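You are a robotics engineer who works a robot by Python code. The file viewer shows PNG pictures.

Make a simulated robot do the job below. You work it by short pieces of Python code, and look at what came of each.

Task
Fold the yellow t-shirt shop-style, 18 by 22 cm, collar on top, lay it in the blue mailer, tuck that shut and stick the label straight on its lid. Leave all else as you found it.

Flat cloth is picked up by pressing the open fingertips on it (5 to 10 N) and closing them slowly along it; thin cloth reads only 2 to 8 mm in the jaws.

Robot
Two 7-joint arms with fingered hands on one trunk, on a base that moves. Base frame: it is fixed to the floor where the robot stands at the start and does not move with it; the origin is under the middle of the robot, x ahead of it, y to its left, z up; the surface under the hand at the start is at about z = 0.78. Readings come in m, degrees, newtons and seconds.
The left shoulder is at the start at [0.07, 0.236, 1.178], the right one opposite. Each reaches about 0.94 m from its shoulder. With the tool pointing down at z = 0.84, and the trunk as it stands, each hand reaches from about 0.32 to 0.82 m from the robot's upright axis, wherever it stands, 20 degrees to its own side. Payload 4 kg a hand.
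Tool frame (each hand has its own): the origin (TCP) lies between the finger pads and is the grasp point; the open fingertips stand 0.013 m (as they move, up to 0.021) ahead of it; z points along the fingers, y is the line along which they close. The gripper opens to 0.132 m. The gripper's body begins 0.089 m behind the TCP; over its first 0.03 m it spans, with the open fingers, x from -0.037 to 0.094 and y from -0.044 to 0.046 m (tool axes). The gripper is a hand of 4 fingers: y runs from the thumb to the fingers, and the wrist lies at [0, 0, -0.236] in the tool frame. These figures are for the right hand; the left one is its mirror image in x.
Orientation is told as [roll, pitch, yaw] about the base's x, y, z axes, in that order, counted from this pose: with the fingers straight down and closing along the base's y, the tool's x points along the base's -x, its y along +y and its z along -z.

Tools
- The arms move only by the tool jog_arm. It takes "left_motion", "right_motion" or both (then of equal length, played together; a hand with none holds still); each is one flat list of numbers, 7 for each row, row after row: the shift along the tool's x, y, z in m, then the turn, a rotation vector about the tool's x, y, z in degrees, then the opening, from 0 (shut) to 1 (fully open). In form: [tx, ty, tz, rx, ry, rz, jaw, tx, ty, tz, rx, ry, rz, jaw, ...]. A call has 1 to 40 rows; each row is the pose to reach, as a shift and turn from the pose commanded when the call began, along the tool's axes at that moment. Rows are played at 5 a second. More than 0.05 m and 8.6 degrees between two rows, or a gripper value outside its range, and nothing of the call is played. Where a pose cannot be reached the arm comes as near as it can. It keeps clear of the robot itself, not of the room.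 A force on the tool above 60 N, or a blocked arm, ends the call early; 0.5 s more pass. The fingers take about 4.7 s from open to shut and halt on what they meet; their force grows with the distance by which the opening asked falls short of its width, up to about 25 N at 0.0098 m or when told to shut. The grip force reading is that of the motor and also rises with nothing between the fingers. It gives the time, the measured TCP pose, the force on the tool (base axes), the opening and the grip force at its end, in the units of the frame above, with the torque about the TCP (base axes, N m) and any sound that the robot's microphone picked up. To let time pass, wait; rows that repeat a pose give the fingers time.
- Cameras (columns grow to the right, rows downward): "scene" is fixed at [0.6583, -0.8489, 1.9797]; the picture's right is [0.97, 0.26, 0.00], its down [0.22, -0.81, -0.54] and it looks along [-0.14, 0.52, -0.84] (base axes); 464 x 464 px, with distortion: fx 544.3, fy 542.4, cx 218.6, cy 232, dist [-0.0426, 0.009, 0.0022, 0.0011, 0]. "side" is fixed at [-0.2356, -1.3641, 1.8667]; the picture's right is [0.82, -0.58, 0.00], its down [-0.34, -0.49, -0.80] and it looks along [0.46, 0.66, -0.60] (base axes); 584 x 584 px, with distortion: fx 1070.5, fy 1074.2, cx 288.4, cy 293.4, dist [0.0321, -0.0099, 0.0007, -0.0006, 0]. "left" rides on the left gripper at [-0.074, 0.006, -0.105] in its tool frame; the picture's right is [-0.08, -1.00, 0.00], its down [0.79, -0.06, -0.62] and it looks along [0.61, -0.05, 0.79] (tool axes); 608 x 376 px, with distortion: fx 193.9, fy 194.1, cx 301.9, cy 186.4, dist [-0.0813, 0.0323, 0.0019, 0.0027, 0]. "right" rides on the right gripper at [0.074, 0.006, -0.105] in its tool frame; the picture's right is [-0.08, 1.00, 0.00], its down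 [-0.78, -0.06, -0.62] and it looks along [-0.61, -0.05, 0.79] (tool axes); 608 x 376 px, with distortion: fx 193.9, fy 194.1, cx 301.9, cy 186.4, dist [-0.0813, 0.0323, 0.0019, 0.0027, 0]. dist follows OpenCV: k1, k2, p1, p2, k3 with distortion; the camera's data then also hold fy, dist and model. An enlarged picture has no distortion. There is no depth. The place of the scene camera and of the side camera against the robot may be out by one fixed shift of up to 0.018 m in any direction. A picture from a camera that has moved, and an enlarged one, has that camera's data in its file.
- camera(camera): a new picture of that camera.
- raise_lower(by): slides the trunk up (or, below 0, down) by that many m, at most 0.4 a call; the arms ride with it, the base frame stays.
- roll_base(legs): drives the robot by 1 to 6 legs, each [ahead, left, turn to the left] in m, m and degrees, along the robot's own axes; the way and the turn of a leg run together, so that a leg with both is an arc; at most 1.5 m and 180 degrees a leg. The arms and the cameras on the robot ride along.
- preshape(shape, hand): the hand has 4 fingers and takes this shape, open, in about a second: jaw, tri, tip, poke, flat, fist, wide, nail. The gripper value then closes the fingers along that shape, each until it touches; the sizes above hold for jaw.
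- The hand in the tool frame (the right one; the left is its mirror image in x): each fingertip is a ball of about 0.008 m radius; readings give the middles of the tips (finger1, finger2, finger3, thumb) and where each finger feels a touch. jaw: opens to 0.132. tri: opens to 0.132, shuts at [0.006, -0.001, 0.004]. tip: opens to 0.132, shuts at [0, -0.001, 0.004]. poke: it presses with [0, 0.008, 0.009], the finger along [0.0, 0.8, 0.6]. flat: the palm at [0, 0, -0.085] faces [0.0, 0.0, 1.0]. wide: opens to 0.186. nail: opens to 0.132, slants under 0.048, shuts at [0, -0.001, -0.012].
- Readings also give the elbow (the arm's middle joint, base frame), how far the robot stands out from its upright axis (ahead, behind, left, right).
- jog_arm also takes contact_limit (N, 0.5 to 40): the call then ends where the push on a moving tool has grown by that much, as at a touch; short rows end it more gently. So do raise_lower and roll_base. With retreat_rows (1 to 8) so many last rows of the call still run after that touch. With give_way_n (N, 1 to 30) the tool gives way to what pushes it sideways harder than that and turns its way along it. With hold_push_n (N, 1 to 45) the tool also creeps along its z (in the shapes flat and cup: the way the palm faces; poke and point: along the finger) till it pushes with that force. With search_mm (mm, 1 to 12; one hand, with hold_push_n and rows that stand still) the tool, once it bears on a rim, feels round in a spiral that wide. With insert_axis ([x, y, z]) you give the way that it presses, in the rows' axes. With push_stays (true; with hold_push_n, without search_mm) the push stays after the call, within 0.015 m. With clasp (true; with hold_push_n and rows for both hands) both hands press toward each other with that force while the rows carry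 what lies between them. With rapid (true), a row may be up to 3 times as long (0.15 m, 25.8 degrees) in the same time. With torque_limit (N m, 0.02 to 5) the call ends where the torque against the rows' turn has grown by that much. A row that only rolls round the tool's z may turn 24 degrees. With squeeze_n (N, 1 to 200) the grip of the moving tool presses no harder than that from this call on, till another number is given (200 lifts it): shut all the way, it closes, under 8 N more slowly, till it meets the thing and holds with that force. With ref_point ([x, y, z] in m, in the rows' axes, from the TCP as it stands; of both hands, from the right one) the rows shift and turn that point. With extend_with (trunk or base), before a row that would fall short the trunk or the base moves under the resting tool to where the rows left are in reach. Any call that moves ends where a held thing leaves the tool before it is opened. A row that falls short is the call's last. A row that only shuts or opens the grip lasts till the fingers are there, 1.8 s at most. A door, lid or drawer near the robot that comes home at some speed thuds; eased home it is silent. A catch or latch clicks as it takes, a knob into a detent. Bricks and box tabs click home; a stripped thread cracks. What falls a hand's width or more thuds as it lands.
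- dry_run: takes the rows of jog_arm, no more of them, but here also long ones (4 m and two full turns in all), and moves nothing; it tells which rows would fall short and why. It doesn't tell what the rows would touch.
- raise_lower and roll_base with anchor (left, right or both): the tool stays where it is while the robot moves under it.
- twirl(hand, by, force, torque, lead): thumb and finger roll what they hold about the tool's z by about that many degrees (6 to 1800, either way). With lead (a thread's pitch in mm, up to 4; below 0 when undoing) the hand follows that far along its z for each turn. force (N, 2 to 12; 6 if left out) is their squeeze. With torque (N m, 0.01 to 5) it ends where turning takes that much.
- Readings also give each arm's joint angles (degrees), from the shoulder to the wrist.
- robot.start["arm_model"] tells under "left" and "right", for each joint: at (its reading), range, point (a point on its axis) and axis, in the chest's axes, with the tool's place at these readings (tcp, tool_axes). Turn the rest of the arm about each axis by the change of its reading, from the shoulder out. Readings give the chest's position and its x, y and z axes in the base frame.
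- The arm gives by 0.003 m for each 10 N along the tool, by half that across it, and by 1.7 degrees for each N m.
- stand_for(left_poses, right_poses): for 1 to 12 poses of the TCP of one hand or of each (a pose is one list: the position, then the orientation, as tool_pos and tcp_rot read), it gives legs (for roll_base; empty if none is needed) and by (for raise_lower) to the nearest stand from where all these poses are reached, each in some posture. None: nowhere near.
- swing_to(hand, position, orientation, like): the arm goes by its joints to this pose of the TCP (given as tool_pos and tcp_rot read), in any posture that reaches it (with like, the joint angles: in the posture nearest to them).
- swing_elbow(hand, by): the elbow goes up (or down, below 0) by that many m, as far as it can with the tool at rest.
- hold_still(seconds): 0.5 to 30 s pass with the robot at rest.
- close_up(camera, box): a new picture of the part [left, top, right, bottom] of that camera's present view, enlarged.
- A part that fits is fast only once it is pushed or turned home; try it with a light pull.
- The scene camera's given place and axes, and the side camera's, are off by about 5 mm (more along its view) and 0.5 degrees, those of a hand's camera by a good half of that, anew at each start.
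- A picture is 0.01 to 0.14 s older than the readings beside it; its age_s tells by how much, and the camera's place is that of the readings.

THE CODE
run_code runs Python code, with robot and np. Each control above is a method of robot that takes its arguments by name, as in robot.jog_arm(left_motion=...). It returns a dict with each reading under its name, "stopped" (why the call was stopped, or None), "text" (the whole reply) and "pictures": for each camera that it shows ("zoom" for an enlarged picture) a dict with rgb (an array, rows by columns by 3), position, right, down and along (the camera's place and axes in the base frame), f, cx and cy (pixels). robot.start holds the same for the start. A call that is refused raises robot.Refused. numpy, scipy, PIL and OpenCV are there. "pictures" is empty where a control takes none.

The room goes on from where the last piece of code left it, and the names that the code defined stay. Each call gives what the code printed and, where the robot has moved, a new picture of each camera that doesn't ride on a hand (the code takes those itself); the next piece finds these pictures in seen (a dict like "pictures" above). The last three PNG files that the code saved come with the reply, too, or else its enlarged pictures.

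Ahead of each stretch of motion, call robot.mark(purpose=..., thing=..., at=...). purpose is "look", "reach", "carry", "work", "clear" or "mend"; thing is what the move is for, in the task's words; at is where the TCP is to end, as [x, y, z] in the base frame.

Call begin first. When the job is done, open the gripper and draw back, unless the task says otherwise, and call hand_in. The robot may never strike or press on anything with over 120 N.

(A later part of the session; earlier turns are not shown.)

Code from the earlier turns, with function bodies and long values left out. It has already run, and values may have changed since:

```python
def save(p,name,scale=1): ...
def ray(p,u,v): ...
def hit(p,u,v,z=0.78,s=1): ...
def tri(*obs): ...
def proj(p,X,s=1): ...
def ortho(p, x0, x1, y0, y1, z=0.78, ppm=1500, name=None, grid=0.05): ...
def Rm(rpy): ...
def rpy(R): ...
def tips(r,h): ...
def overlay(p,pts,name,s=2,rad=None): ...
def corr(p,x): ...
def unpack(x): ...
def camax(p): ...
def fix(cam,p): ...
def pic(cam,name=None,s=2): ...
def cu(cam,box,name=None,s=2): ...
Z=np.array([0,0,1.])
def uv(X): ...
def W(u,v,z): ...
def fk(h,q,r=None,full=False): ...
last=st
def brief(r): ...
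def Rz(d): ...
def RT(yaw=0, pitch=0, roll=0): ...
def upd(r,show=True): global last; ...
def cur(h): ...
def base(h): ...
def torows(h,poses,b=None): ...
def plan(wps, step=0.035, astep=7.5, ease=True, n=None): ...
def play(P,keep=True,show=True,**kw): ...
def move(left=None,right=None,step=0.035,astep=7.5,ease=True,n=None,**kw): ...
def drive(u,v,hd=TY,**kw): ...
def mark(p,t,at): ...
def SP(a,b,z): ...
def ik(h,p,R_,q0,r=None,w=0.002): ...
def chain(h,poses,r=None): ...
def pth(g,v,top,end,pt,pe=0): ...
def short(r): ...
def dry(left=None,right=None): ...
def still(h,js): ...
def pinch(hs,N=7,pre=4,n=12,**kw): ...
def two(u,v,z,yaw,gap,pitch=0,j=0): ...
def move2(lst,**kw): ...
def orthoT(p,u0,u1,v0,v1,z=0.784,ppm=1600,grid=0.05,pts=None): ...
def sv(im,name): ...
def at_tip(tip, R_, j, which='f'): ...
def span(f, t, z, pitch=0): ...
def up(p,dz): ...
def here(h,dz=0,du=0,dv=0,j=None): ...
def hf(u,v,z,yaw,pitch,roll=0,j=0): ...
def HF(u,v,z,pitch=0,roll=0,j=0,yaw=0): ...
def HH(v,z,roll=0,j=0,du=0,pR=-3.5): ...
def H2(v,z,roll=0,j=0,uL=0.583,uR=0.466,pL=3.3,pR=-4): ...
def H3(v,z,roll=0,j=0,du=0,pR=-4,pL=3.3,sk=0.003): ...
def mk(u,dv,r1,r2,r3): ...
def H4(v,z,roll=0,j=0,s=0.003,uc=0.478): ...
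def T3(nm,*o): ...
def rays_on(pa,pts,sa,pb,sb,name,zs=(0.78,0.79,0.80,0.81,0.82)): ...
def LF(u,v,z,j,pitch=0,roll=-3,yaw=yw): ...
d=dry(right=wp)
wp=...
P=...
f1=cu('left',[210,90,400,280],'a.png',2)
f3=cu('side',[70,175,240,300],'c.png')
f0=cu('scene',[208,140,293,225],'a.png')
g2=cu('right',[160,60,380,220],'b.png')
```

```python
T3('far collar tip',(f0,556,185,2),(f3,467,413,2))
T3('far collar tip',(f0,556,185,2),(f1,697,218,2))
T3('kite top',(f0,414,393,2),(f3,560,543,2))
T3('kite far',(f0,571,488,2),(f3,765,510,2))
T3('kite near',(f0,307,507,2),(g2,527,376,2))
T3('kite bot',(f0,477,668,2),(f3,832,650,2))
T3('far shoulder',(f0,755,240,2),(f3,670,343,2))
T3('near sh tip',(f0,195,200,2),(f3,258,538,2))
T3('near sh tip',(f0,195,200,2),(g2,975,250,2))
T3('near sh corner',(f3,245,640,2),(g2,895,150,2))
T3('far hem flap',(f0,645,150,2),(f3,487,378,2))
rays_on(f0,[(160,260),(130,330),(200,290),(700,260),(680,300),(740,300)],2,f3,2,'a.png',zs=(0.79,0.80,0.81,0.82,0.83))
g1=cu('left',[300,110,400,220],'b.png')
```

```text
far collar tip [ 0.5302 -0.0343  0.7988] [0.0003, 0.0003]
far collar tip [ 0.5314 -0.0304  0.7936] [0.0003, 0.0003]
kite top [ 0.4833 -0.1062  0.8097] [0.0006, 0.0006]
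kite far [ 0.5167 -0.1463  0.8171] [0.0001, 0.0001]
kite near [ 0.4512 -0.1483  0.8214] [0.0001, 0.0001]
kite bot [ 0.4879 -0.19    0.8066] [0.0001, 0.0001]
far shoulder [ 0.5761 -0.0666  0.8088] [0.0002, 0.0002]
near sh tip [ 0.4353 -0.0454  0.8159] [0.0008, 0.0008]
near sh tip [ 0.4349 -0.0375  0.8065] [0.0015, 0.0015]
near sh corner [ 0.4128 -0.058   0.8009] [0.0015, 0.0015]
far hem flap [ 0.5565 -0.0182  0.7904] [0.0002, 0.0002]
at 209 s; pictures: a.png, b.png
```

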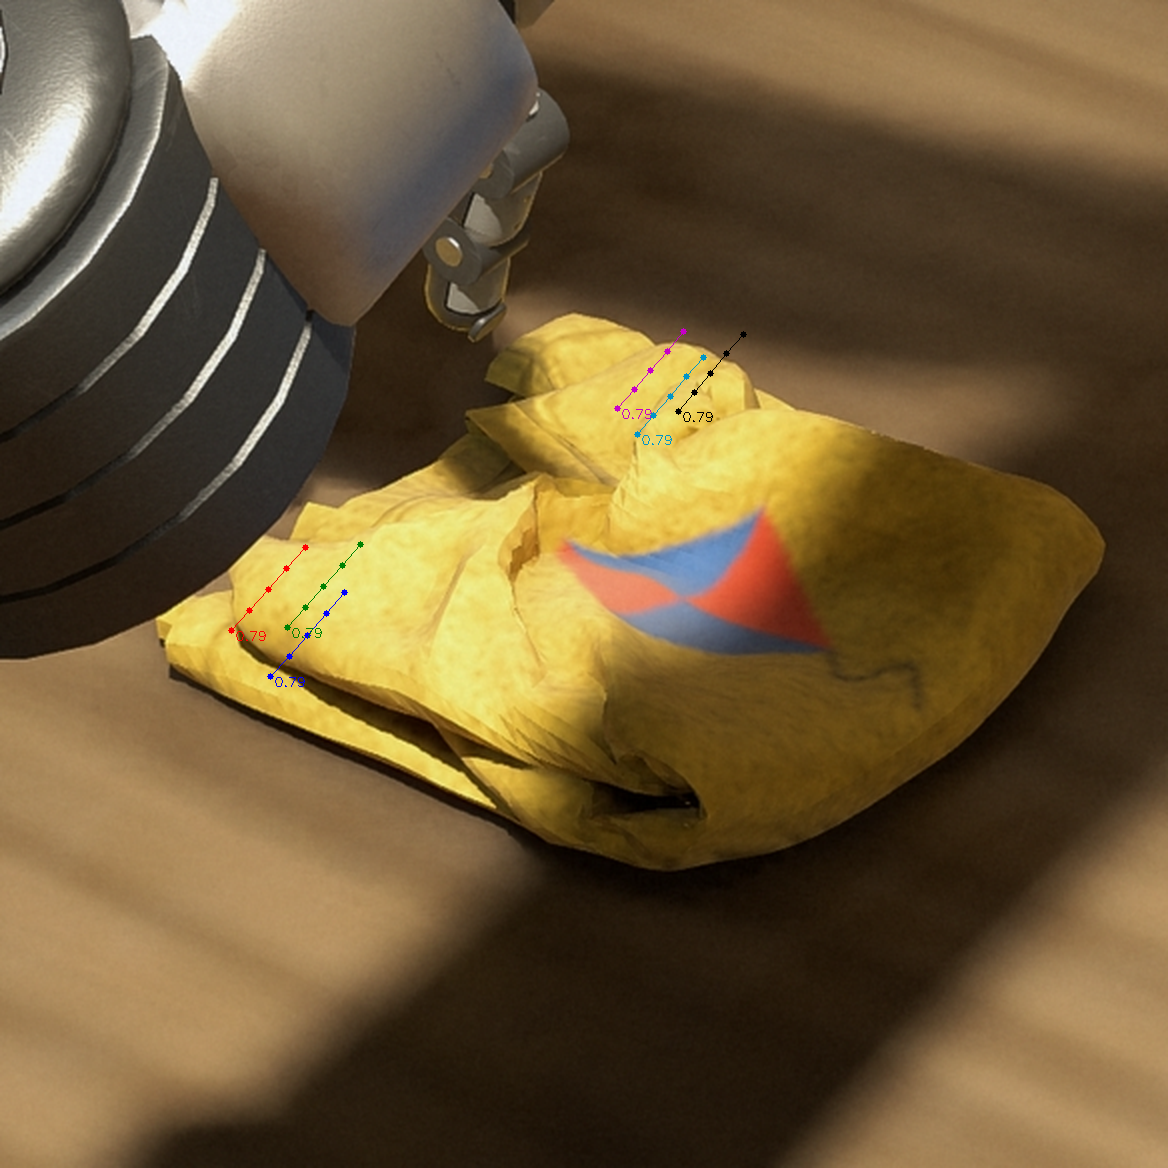

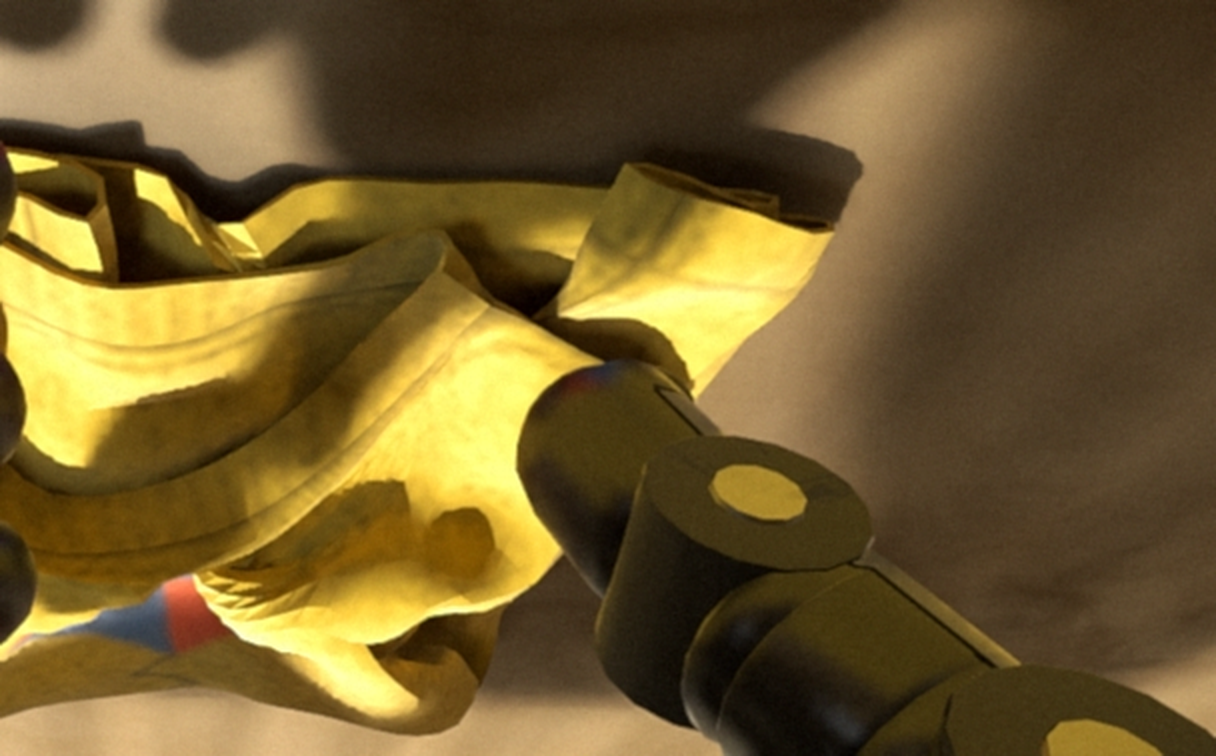

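```python
def SP(f,t,z,pitch=0,roll=0):
    f=np.array(f);t=np.array(t);d=f-t;Ls=np.linalg.norm(d);m=(f+t)/2+0.001*d/Ls
    return HF(m[0],m[1],z,pitch,roll,(Ls-0.018)/0.132,np.degrees(np.arctan2(-d[0],d[1])))
fR,tR=(0.421,-0.034),(0.433,-0.094); fL,tL=(0.561,-0.043),(0.545,-0.102)
wp=[(HF(0.545,0.02,0.89,2,-15,0.36,yaw=45),HF(0.428,-0.075,0.89,-3,-2,0.36,yaw=6)),(HF(0.556,-0.04,0.865,3,-6,0.33,yaw=0),HF(0.427,-0.067,0.86,-3,-3,0.33,yaw=10)),(SP(fL,tL,0.838,3,-4),SP(fR,tR,0.842,-3,-4))]
d=dry(left=[x[0] for x in wp],right=[x[1] for x in wp])
if 'every row' in d['text']:
    mark('mend','yellow t-shirt',wp[-1][1][0])
    move2(wp,step=0.03,astep=8)
    f1=pic('left','a.png',2); f2=pic('right','b.png',2)
    T=np.vstack([tips(last,'left'),tips(last,'right')]); print(np.array([uv(t) for t in T]))
    sv(np.vstack([orthoT(f1,0.5,0.61,-0.14,0.01,z=0.806,ppm=5000,pts=T),orthoT(f2,0.38,0.49,-0.14,0.01,z=0.81,ppm=5000,pts=T)]),'c.png')
```

```text
every row is in reach
t 213.4 stopped: None
  left uvz [ 0.554  -0.0687  0.8342] rpyT [ -4.6   2.3 -15.2] F [-0.5 -0.5 -0.2] w 0.044 g 0.1 elb [0.4  0.16 1.28] q [ 110    9 -128   87  -53   25 -115]
  right uvz [ 0.4269 -0.0629  0.8393] rpyT [-4.2 -2.3 11.6] F [ 0.1 -0.   0.4] w 0.044 g 0.0 elb [ 0.4  -0.29  1.29] q [ 112   -4 -117  105  -62   12   95]
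[[ 0.5836 -0.0463  0.8262]
 [ 0.5611 -0.0404  0.8273]
 [ 0.5392 -0.0345  0.8278]
 [ 0.5453 -0.0999  0.833 ]
 [ 0.3993 -0.0383  0.8309]
 [ 0.422  -0.0341  0.8307]
 [ 0.4441 -0.0296  0.8331]
 [ 0.4341 -0.0944  0.8375]]
at 213 s; pictures: scene, side, a.png, b.png, c.png
```

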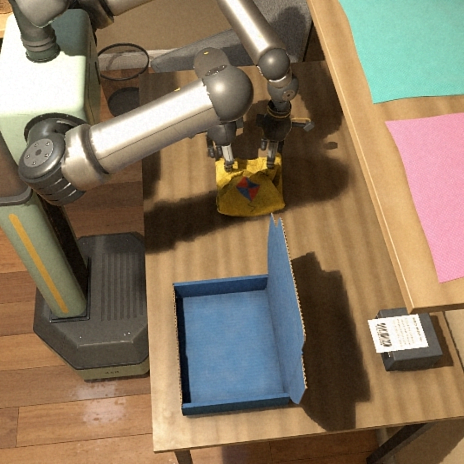

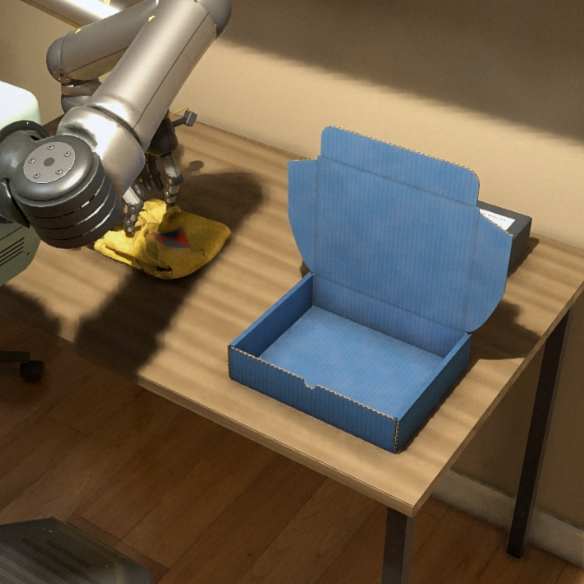

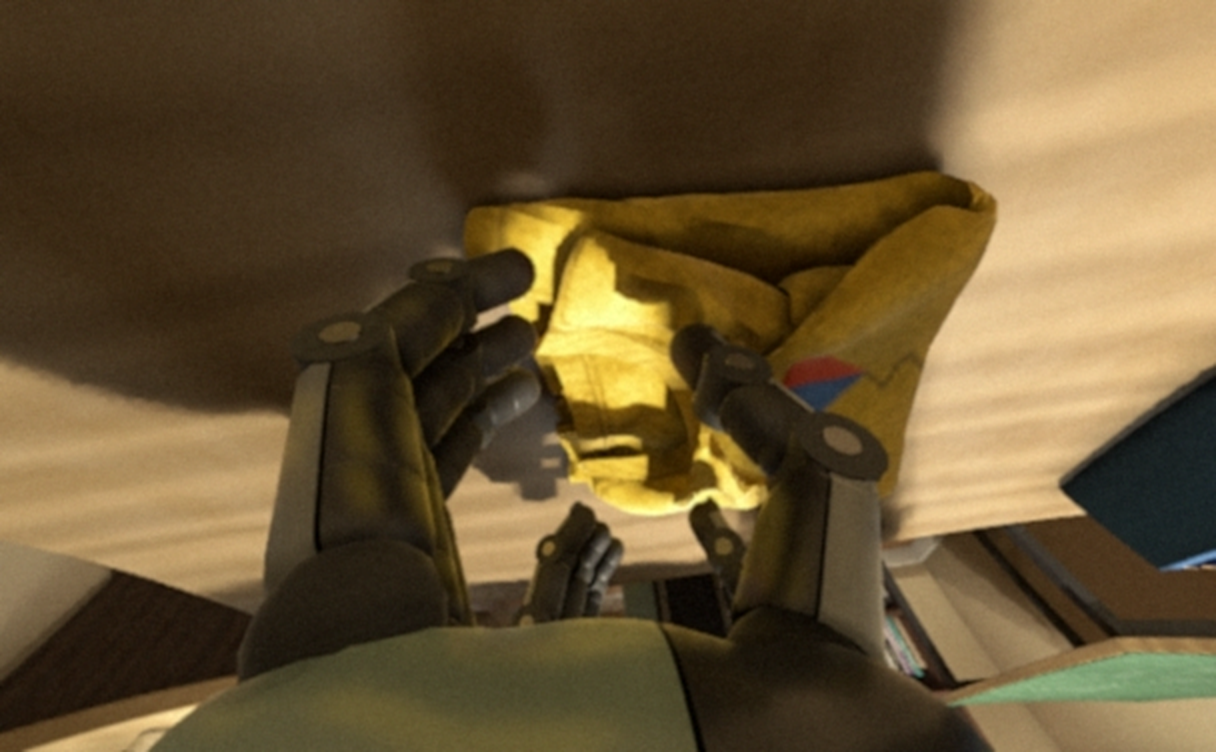

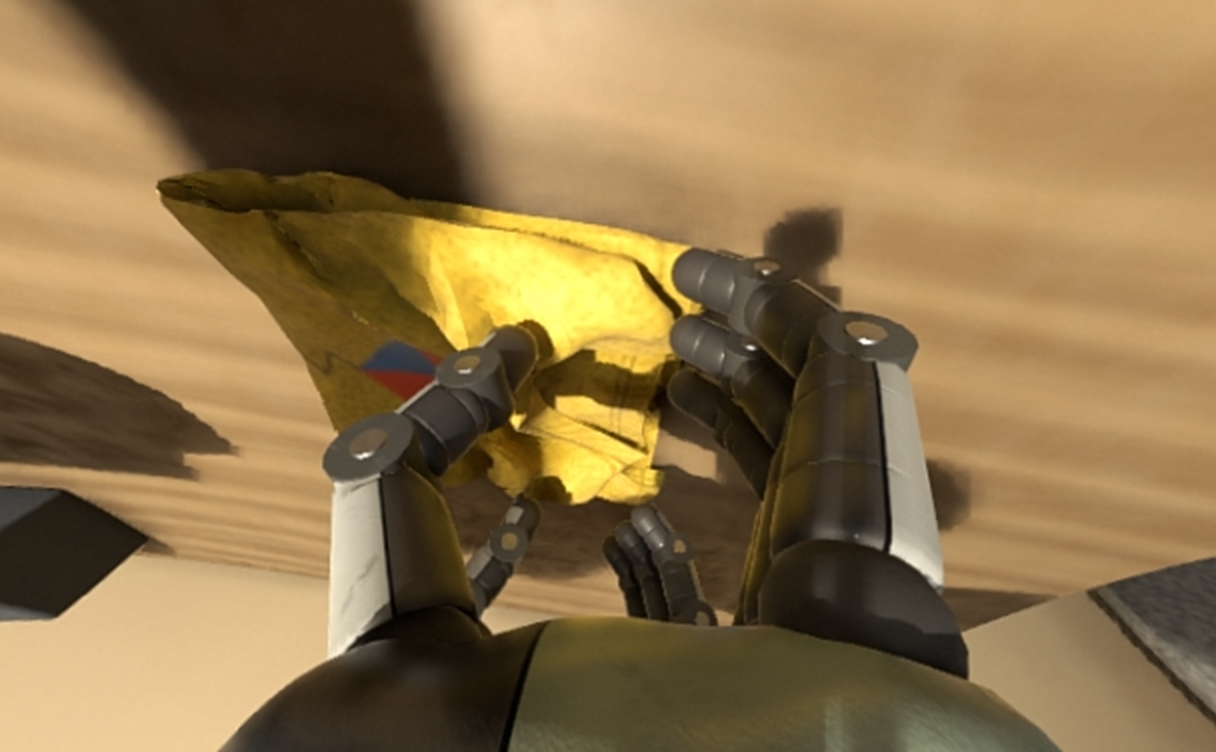

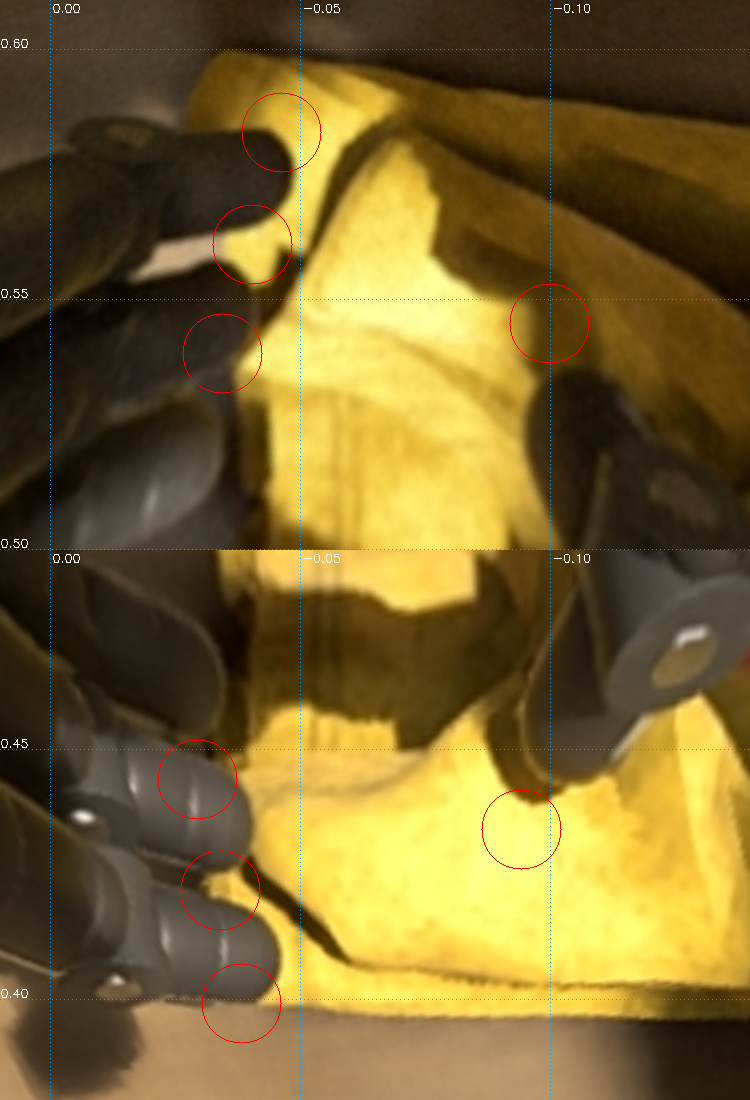

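```python
tR=(0.429,-0.095); fR=(0.419,-0.034); fL=(0.563,-0.043); tL=(0.547,-0.102)
qL,qR=SP(fL,tL,0.8145,3,-4),SP(fR,tR,0.818,-3,-4)
mark('mend','yellow t-shirt',qR[0])
move2([(qL,qR)],step=0.012)
def closing(q,sh,n=8,hold=2):
    y=q[1][:,1].copy(); y[2]=0; y/=np.linalg.norm(y)
    return [(q[0]+y*sh*t,q[1],q[2]*(1-t)) for t in list(np.linspace(0,1,n+1)[1:])+[1]*hold]
play({'left':closing(qL,0.012),'right':closing(qR,0.008)},squeeze_n=10)
f1=pic('left','a.png',2); f2=pic('right','b.png',2); f0=cu('scene',[208,140,293,225],'c.png')
print(last['left_fingertips'],last['right_fingertips'])
```

```text
t 215.0 stopped: None
  left uvz [ 0.5557 -0.069   0.8107] rpyT [ -4.6   2.3 -15.1] F [-0.7 -0.5  0.2] w 0.044 g 0.0 elb [0.41 0.16 1.26] q [ 106    9 -127   85  -54   23 -117]
  right uvz [ 0.4242 -0.0627  0.8151] rpyT [-4.3 -2.   9.8] F [ 0.2 -0.2  0.6] w 0.044 g 0.0 elb [ 0.4  -0.29  1.27] q [ 109   -4 -118  104  -62   10   96]
t 217.5 stopped: None
  left uvz [ 0.5588 -0.057   0.8106] rpyT [ -4.6   2.3 -15.1] F [-0.6 -0.5 -0.1] w 0.0 g 8.3 elb [0.41 0.16 1.26] q [ 107   10 -127   85  -54   23 -118]
  right uvz [ 0.4232 -0.055   0.8155] rpyT [-4.3 -2.   9.8] F [ 0.2 -0.2  0.4] w 0.0092 g 9.4 elb [ 0.4  -0.28  1.27] q [ 108   -6 -118  103  -62   10   96]
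[[-0.0225, 0.0006, 0.0061], [0.0002, 0.0067, 0.0071], [0.0224, 0.0011, 0.0057], [0.0, -0.0072, 0.005]] [[0.0229, 0.0088, 0.0033], [-0.0004, 0.0122, 0.0049], [-0.0228, 0.0084, 0.0042], [-0.0002, -0.0091, 0.0005]]
at 217 s; pictures: scene, side, a.png, b.png, c.png
```

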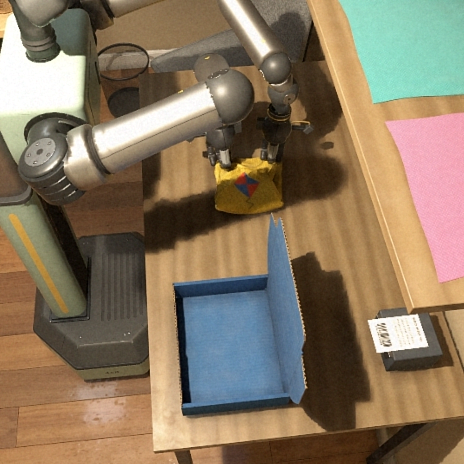

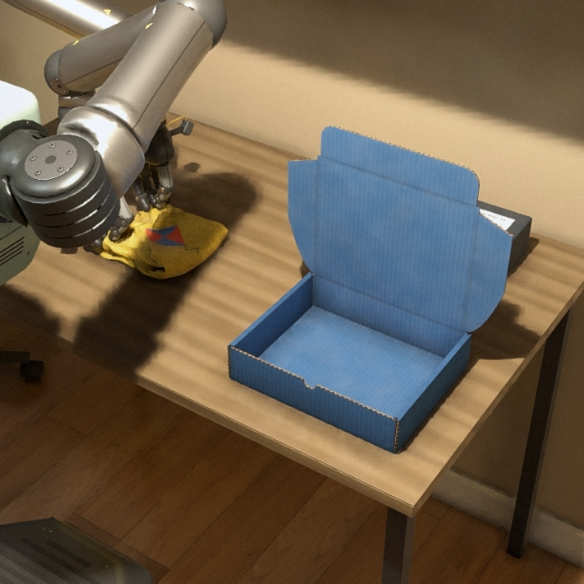

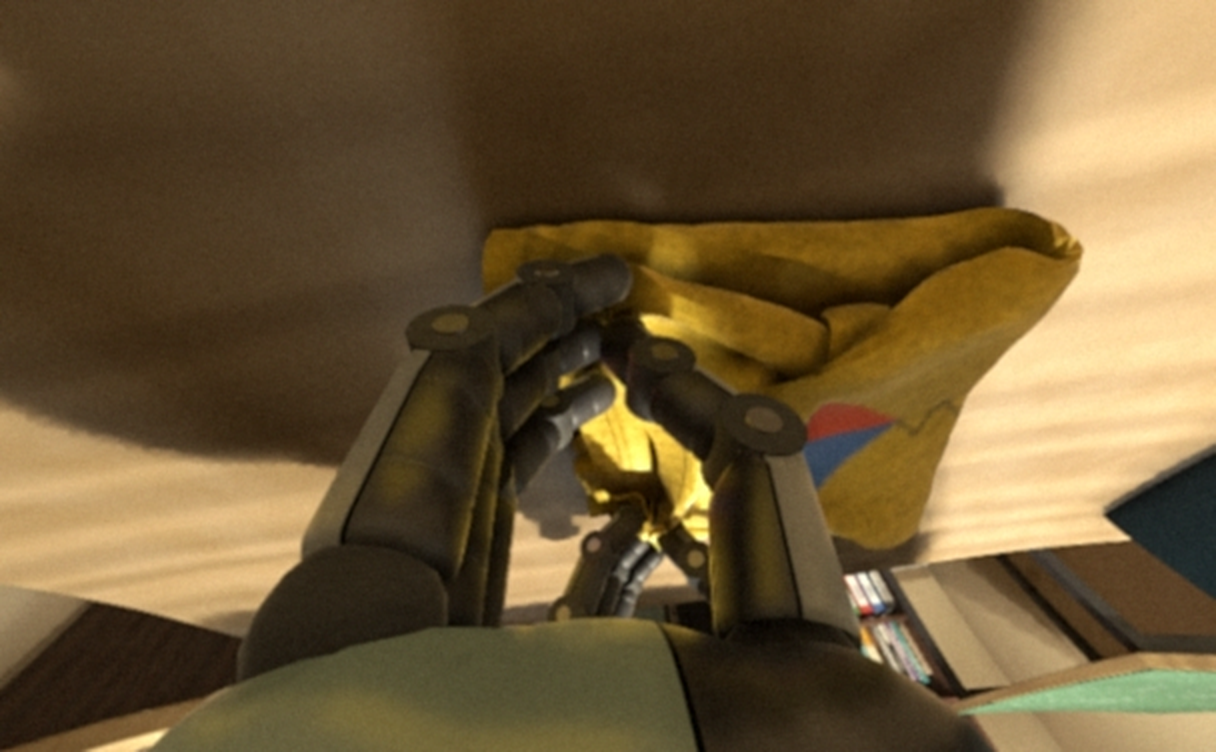

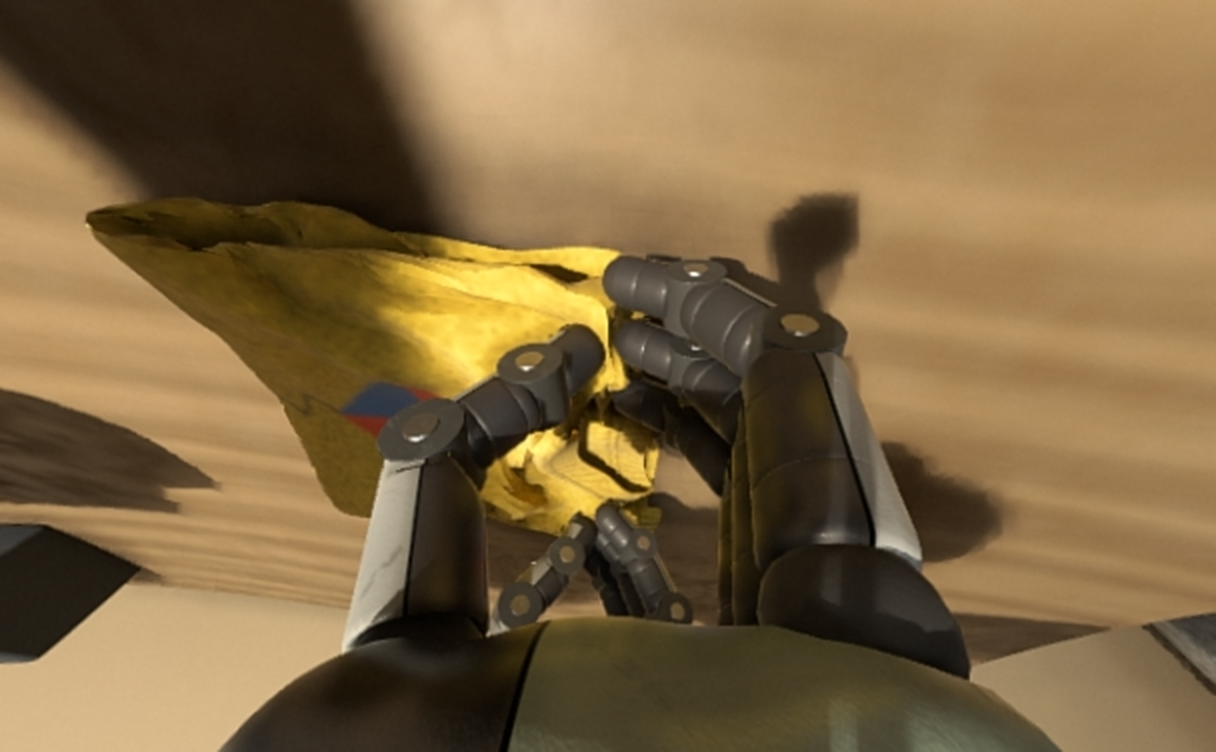

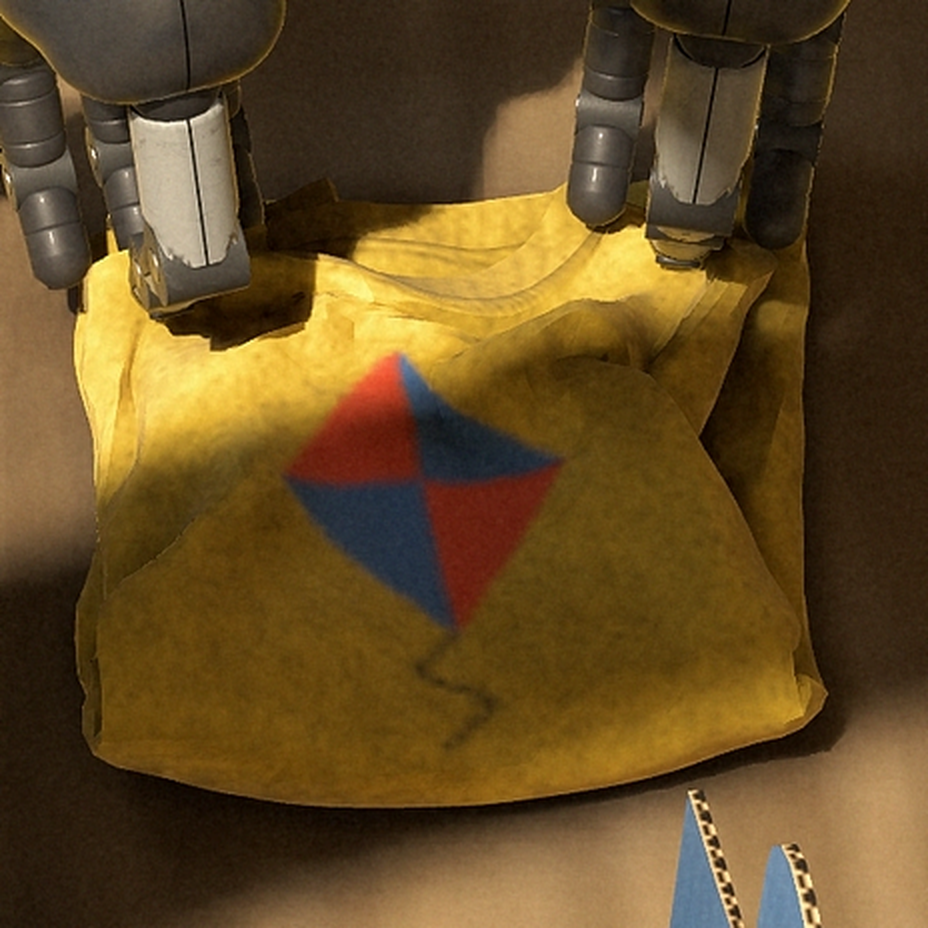

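```python
fL=(0.568,-0.040); tL=(0.548,-0.094)
qL=SP(fL,tL,0.809,3,-10); qU=SP(fL,tL,0.826,3,-9)
mark('mend','yellow t-shirt',qL[0])
b0=base('left')
rows=[(b0[0]+Z*0.008,b0[1],0.04),(b0[0]+Z*0.014,b0[1],0.1),((b0[0]+Z*0.015+qU[0])/2,qU[1],0.17),(qU[0],qU[1],0.23),(qU[0],qU[1],qU[2]),(qU[0]-Z*0.007,qU[1],qU[2]),(qL[0]+Z*0.003,qL[1],qL[2]),qL]
play({'left':rows})
f1=pic('left','a.png',2)
T=tips(last,'left'); print(np.array([uv(t) for t in T]))
f3=cu('side',[120,180,200,260],'b.png'); f0=cu('scene',[245,135,295,185],'c.png')
```

```text
t 220.9 stopped: None
  left uvz [ 0.5585 -0.0637  0.8061] rpyT [-10.1  -0.5 -20.3] F [-0.6 -0.6  0.3] w 0.0389 g 0.0 elb [0.41 0.19 1.25] q [ 106   14 -127   88  -49   22 -124]
  right uvz [ 0.4232 -0.0549  0.8156] rpyT [-4.3 -2.   9.8] F [0.3 0.1 0.5] w 0.0041 g 10.1 elb [ 0.4  -0.28  1.27] q [ 108   -6 -118  103  -62   10   96]
[[ 0.5898 -0.0462  0.7964]
 [ 0.5674 -0.0397  0.7964]
 [ 0.5463 -0.0304  0.796 ]
 [ 0.5483 -0.092   0.8076]]
at 221 s; pictures: scene, side, a.png, b.png, c.png
```

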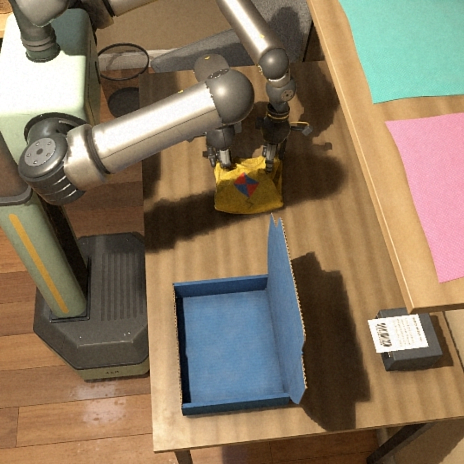

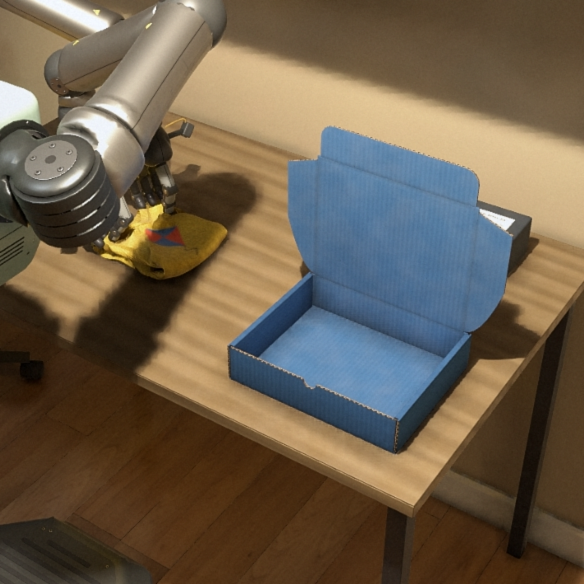

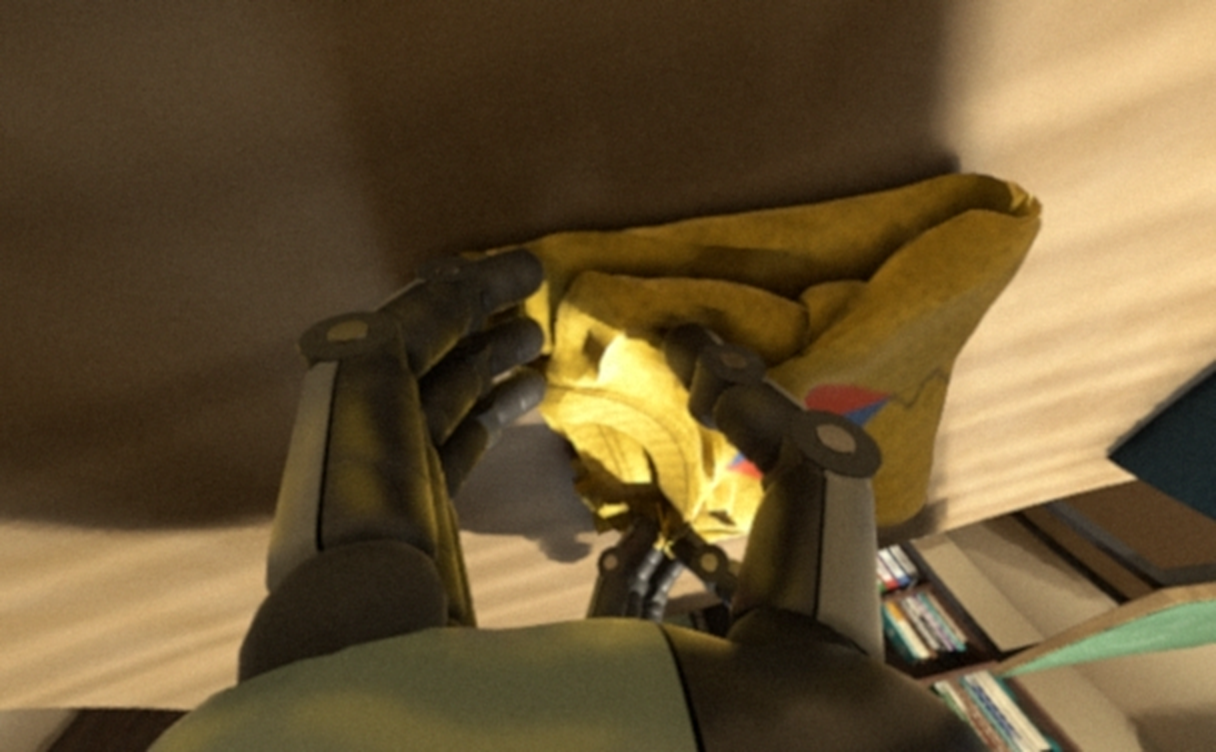

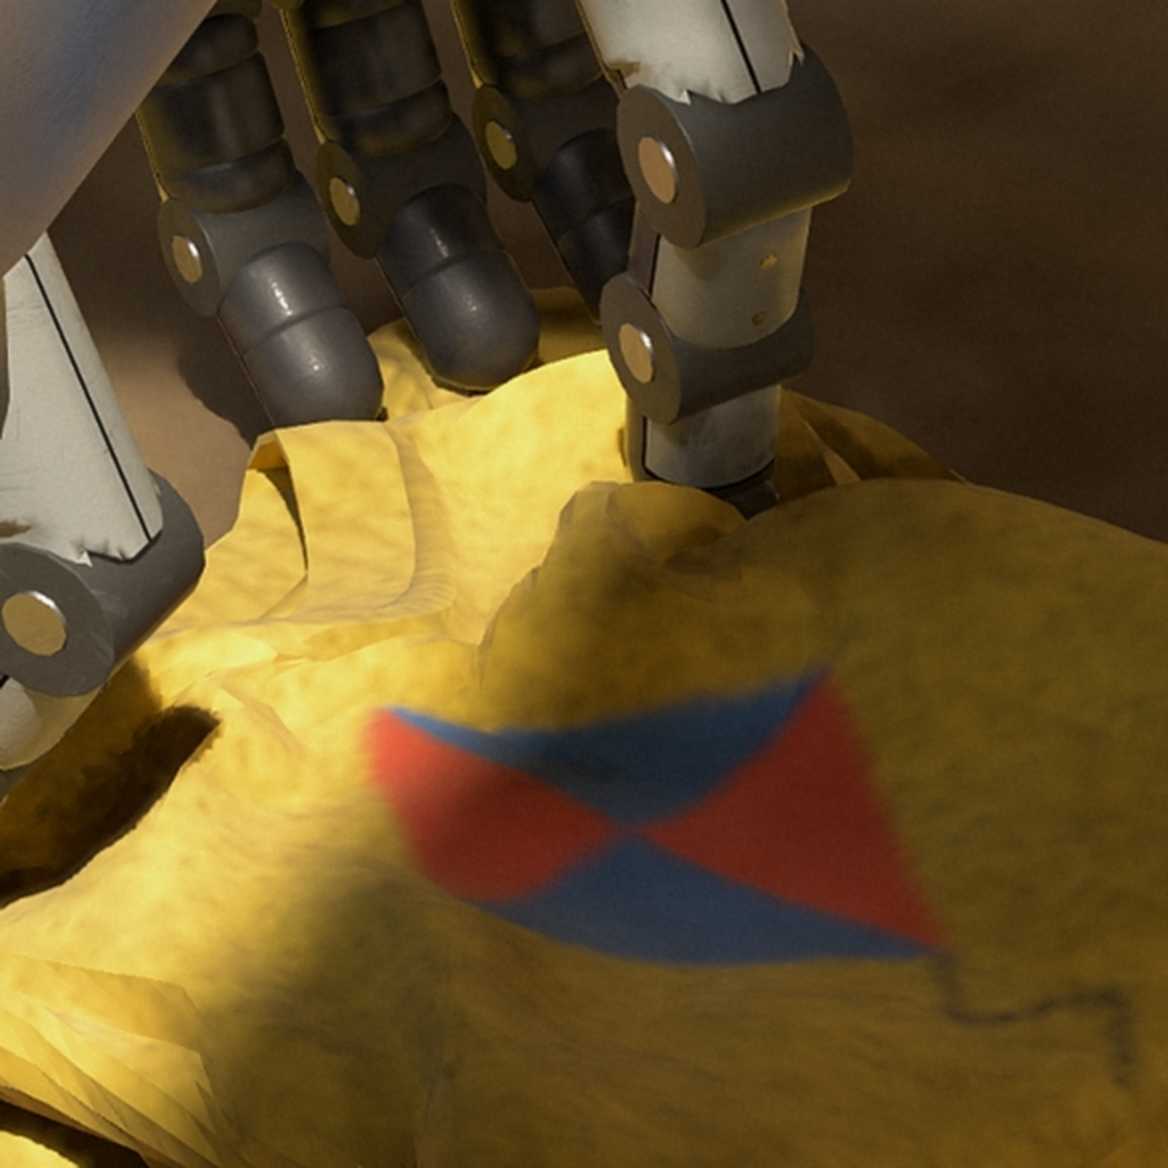

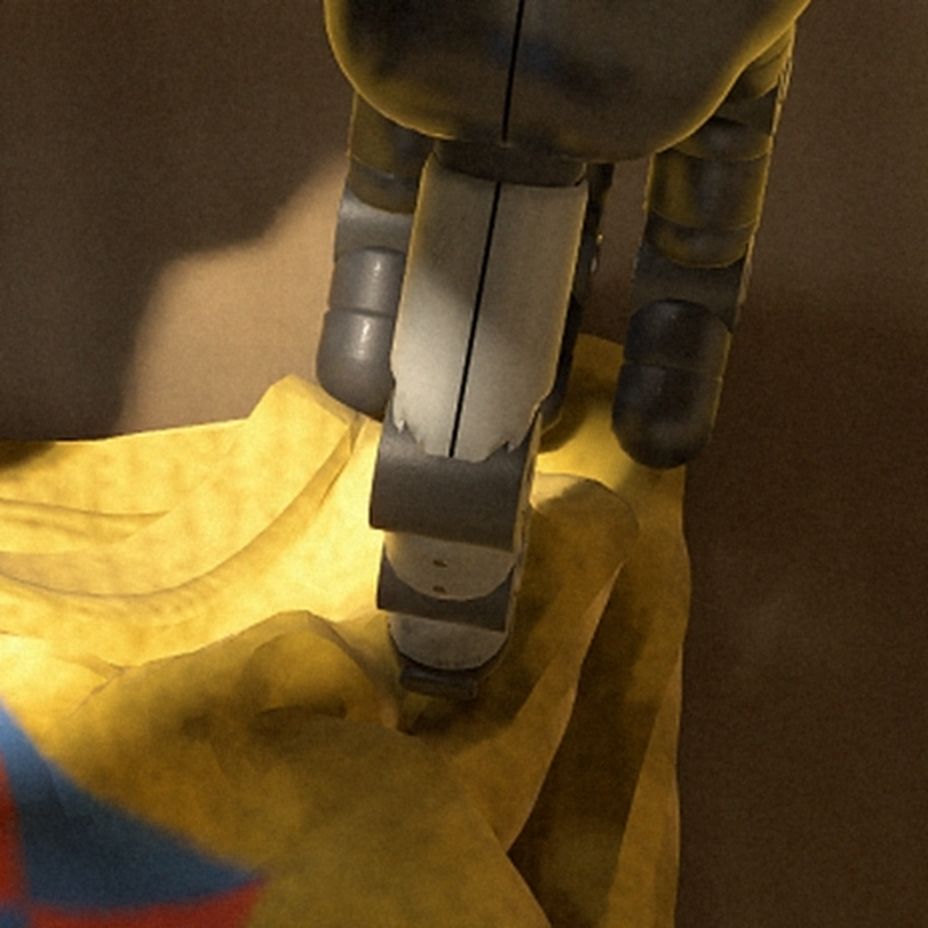

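```python
rows=closing(qL,-0.004); n_=len(rows)
rows=[(p-Z*0.002*min(1,(i+1)/6),R_,j) for i,(p,R_,j) in enumerate(rows)]
play({'left':rows},squeeze_n=10)
f1=pic('left','a.png',2); f2=pic('right','b.png',2); f0=cu('scene',[208,140,293,225],'c.png')
print(last['left_fingertips'],last['right_fingertips'])
```

```text
t 223.7 stopped: None
  left uvz [ 0.5569 -0.067   0.8036] rpyT [-10.1  -0.5 -20.3] F [-0.5 -0.2  0.5] w 0.0046 g 9.9 elb [0.41 0.19 1.25] q [ 105   14 -127   88  -48   21 -124]
  right uvz [ 0.4232 -0.0549  0.8156] rpyT [-4.3 -2.   9.9] F [0.2 0.  0.4] w 0.0041 g 9.3 elb [ 0.4  -0.28  1.27] q [ 108   -6 -118  103  -62   10   96]
[[-0.0224, 0.0065, 0.0037], [-0.0007, 0.0086, 0.0048], [0.0234, 0.0064, 0.0041], [0.0002, -0.0044, -0.0005]] [[0.0225, 0.0057, 0.0046], [-0.0004, 0.0103, 0.006], [-0.0232, 0.0065, 0.0042], [-0.0006, -0.0084, 0.0031]]
at 224 s; pictures: scene, side, a.png, b.png, c.png
```

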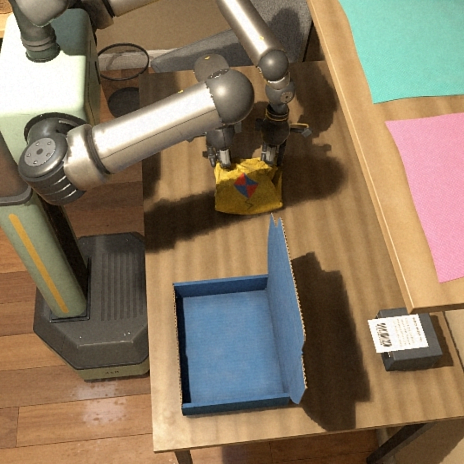

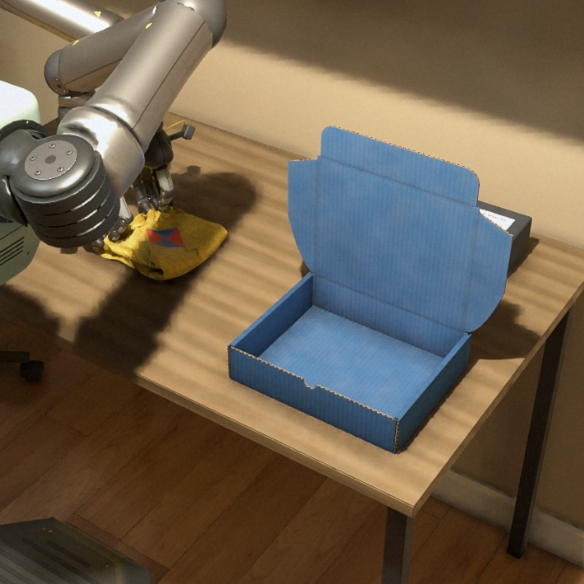

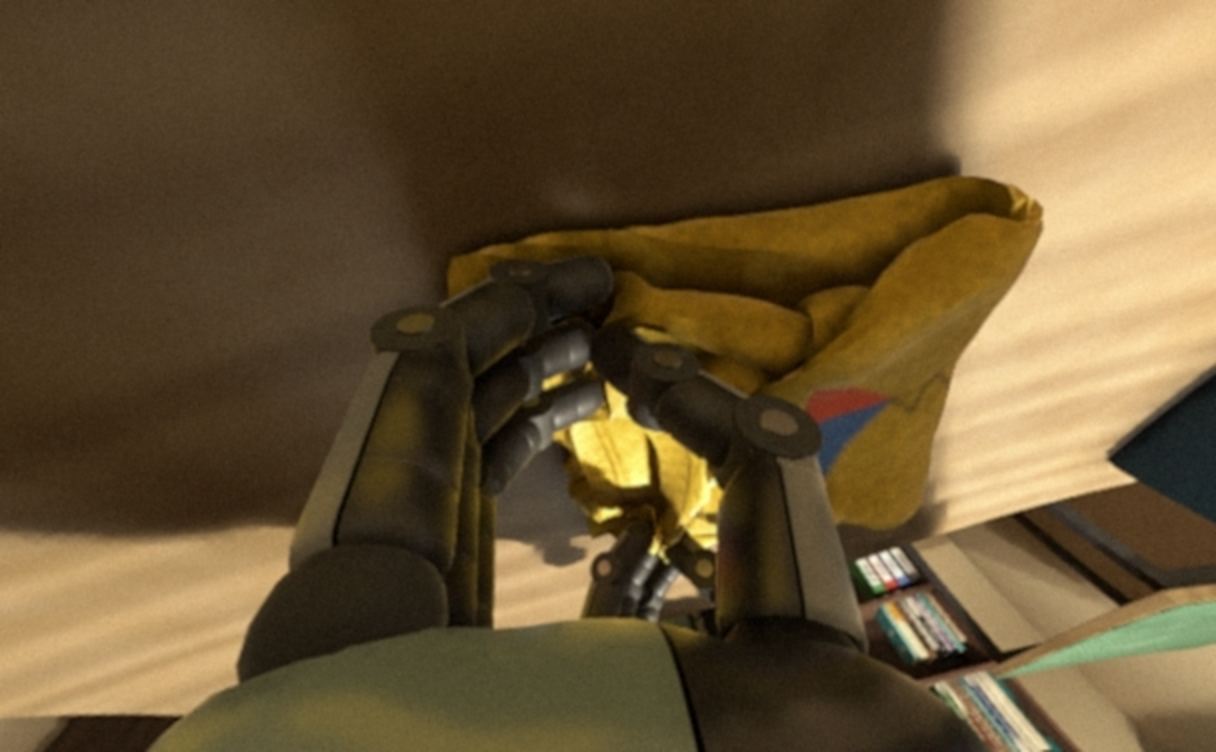

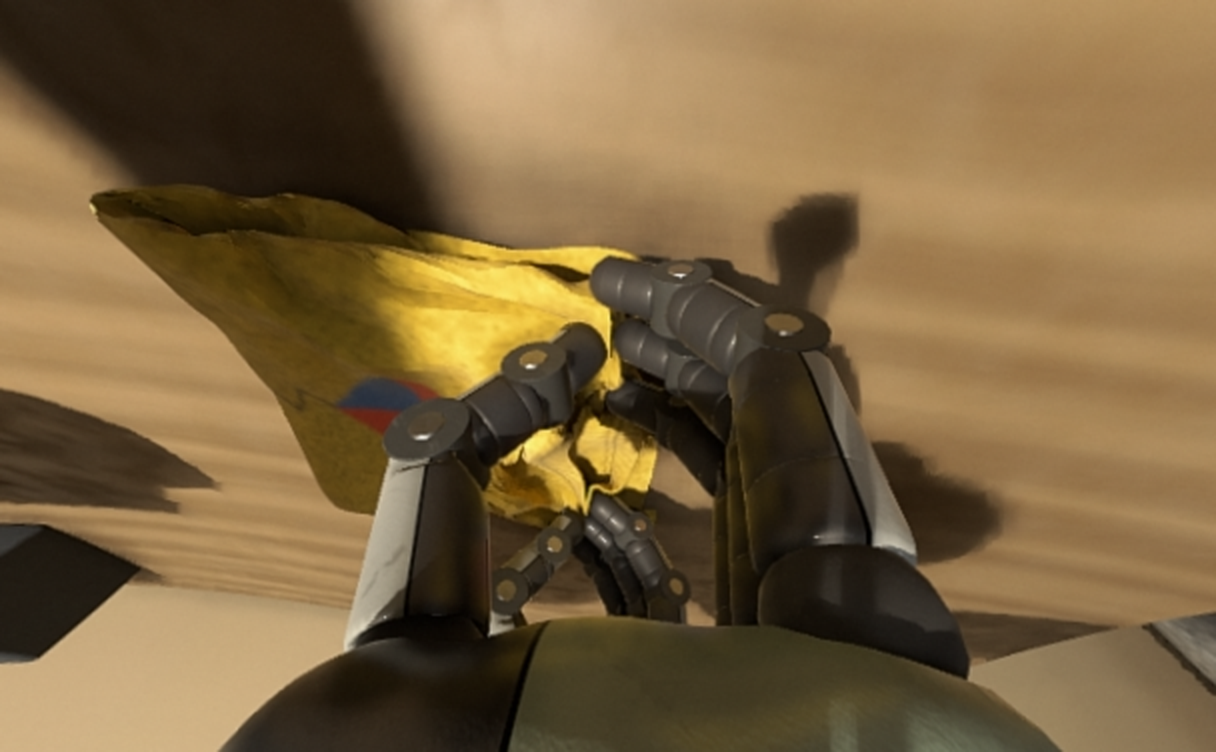

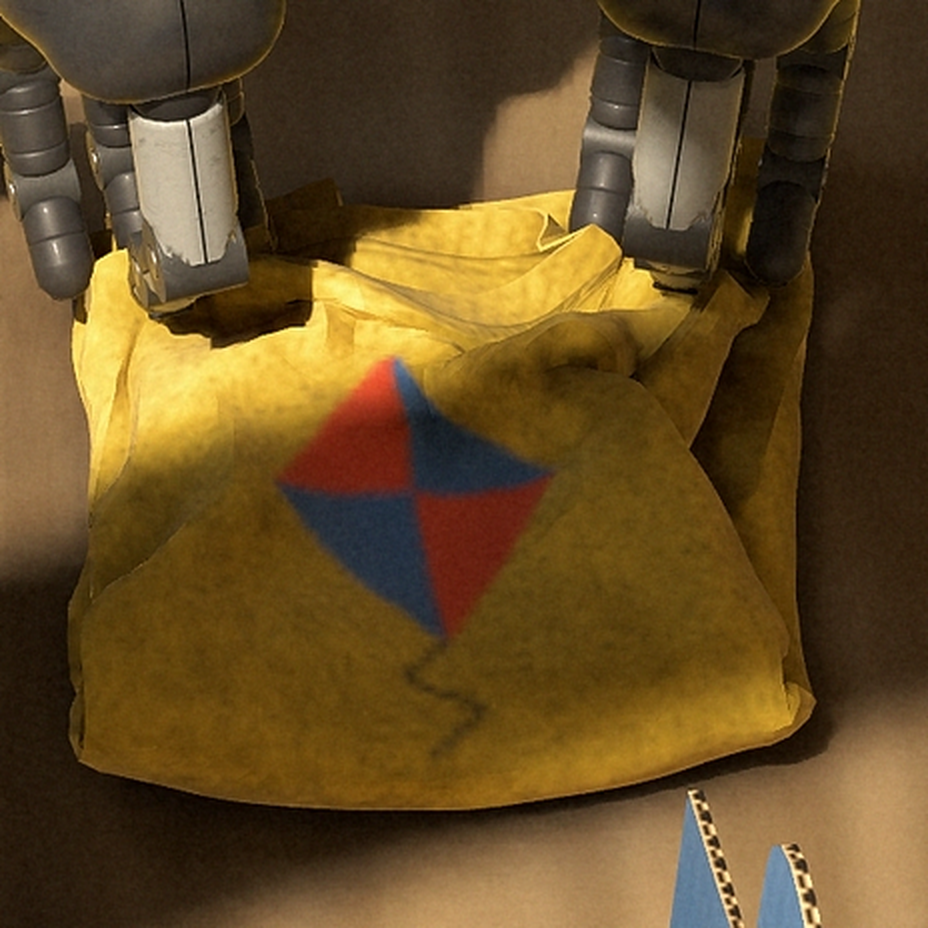

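```python
def SH(v,z,roll=0,j=0,uL=0.557,uR=0.423,dvL=0,yL=-12,yR=8): return HF(uL,v+dvL,z,3,roll,j,yL),HF(uR,v,z,-3,roll,j,yR)
wp=[(HF(0.557,-0.07,0.83,3,-7,0,-18),HF(0.423,-0.058,0.836,-3,-3,0,9)),SH(-0.082,0.875,3,dvL=-0.004)]
mark('mend','yellow t-shirt',wp[-1][1][0])
move2(wp,step=0.015)
f1=pic('left','a.png',2); f2=pic('right','b.png',2); f3=cu('side',[70,160,240,300],'c.png')
print(last['left_fingertips'],last['right_fingertips'])
```

```text
t 224.9 stopped: stopped in row 5 (left hand): the held thing left the tool; the commanded pose is now the measured one
  left uvz [ 0.5572 -0.0721  0.8461] rpyT [ -3.4   2.  -15.5] F [-0.8 -0.5  0.3] w 0.0 g 10.2 elb [0.4  0.15 1.28] q [ 110    8 -125   86  -57   25 -117]
  right uvz [ 0.423  -0.0647  0.8489] rpyT [-1.  -2.8  8.7] F [ 0.  -0.2  0.1] w 0.0041 g 9.7 elb [ 0.4  -0.31  1.3 ] q [ 112    0 -116  108  -61   10   98]
[[-0.0233, 0.0028, 0.0032], [0.0003, 0.0107, 0.0063], [0.0224, 0.002, 0.003], [0.0001, -0.0024, 0.0011]] [[0.0225, 0.0057, 0.0046], [-0.0004, 0.0103, 0.006], [-0.0232, 0.0076, 0.0028], [-0.0006, -0.0084, 0.0031]]
at 225 s; pictures: scene, side, a.png, b.png, c.png
```

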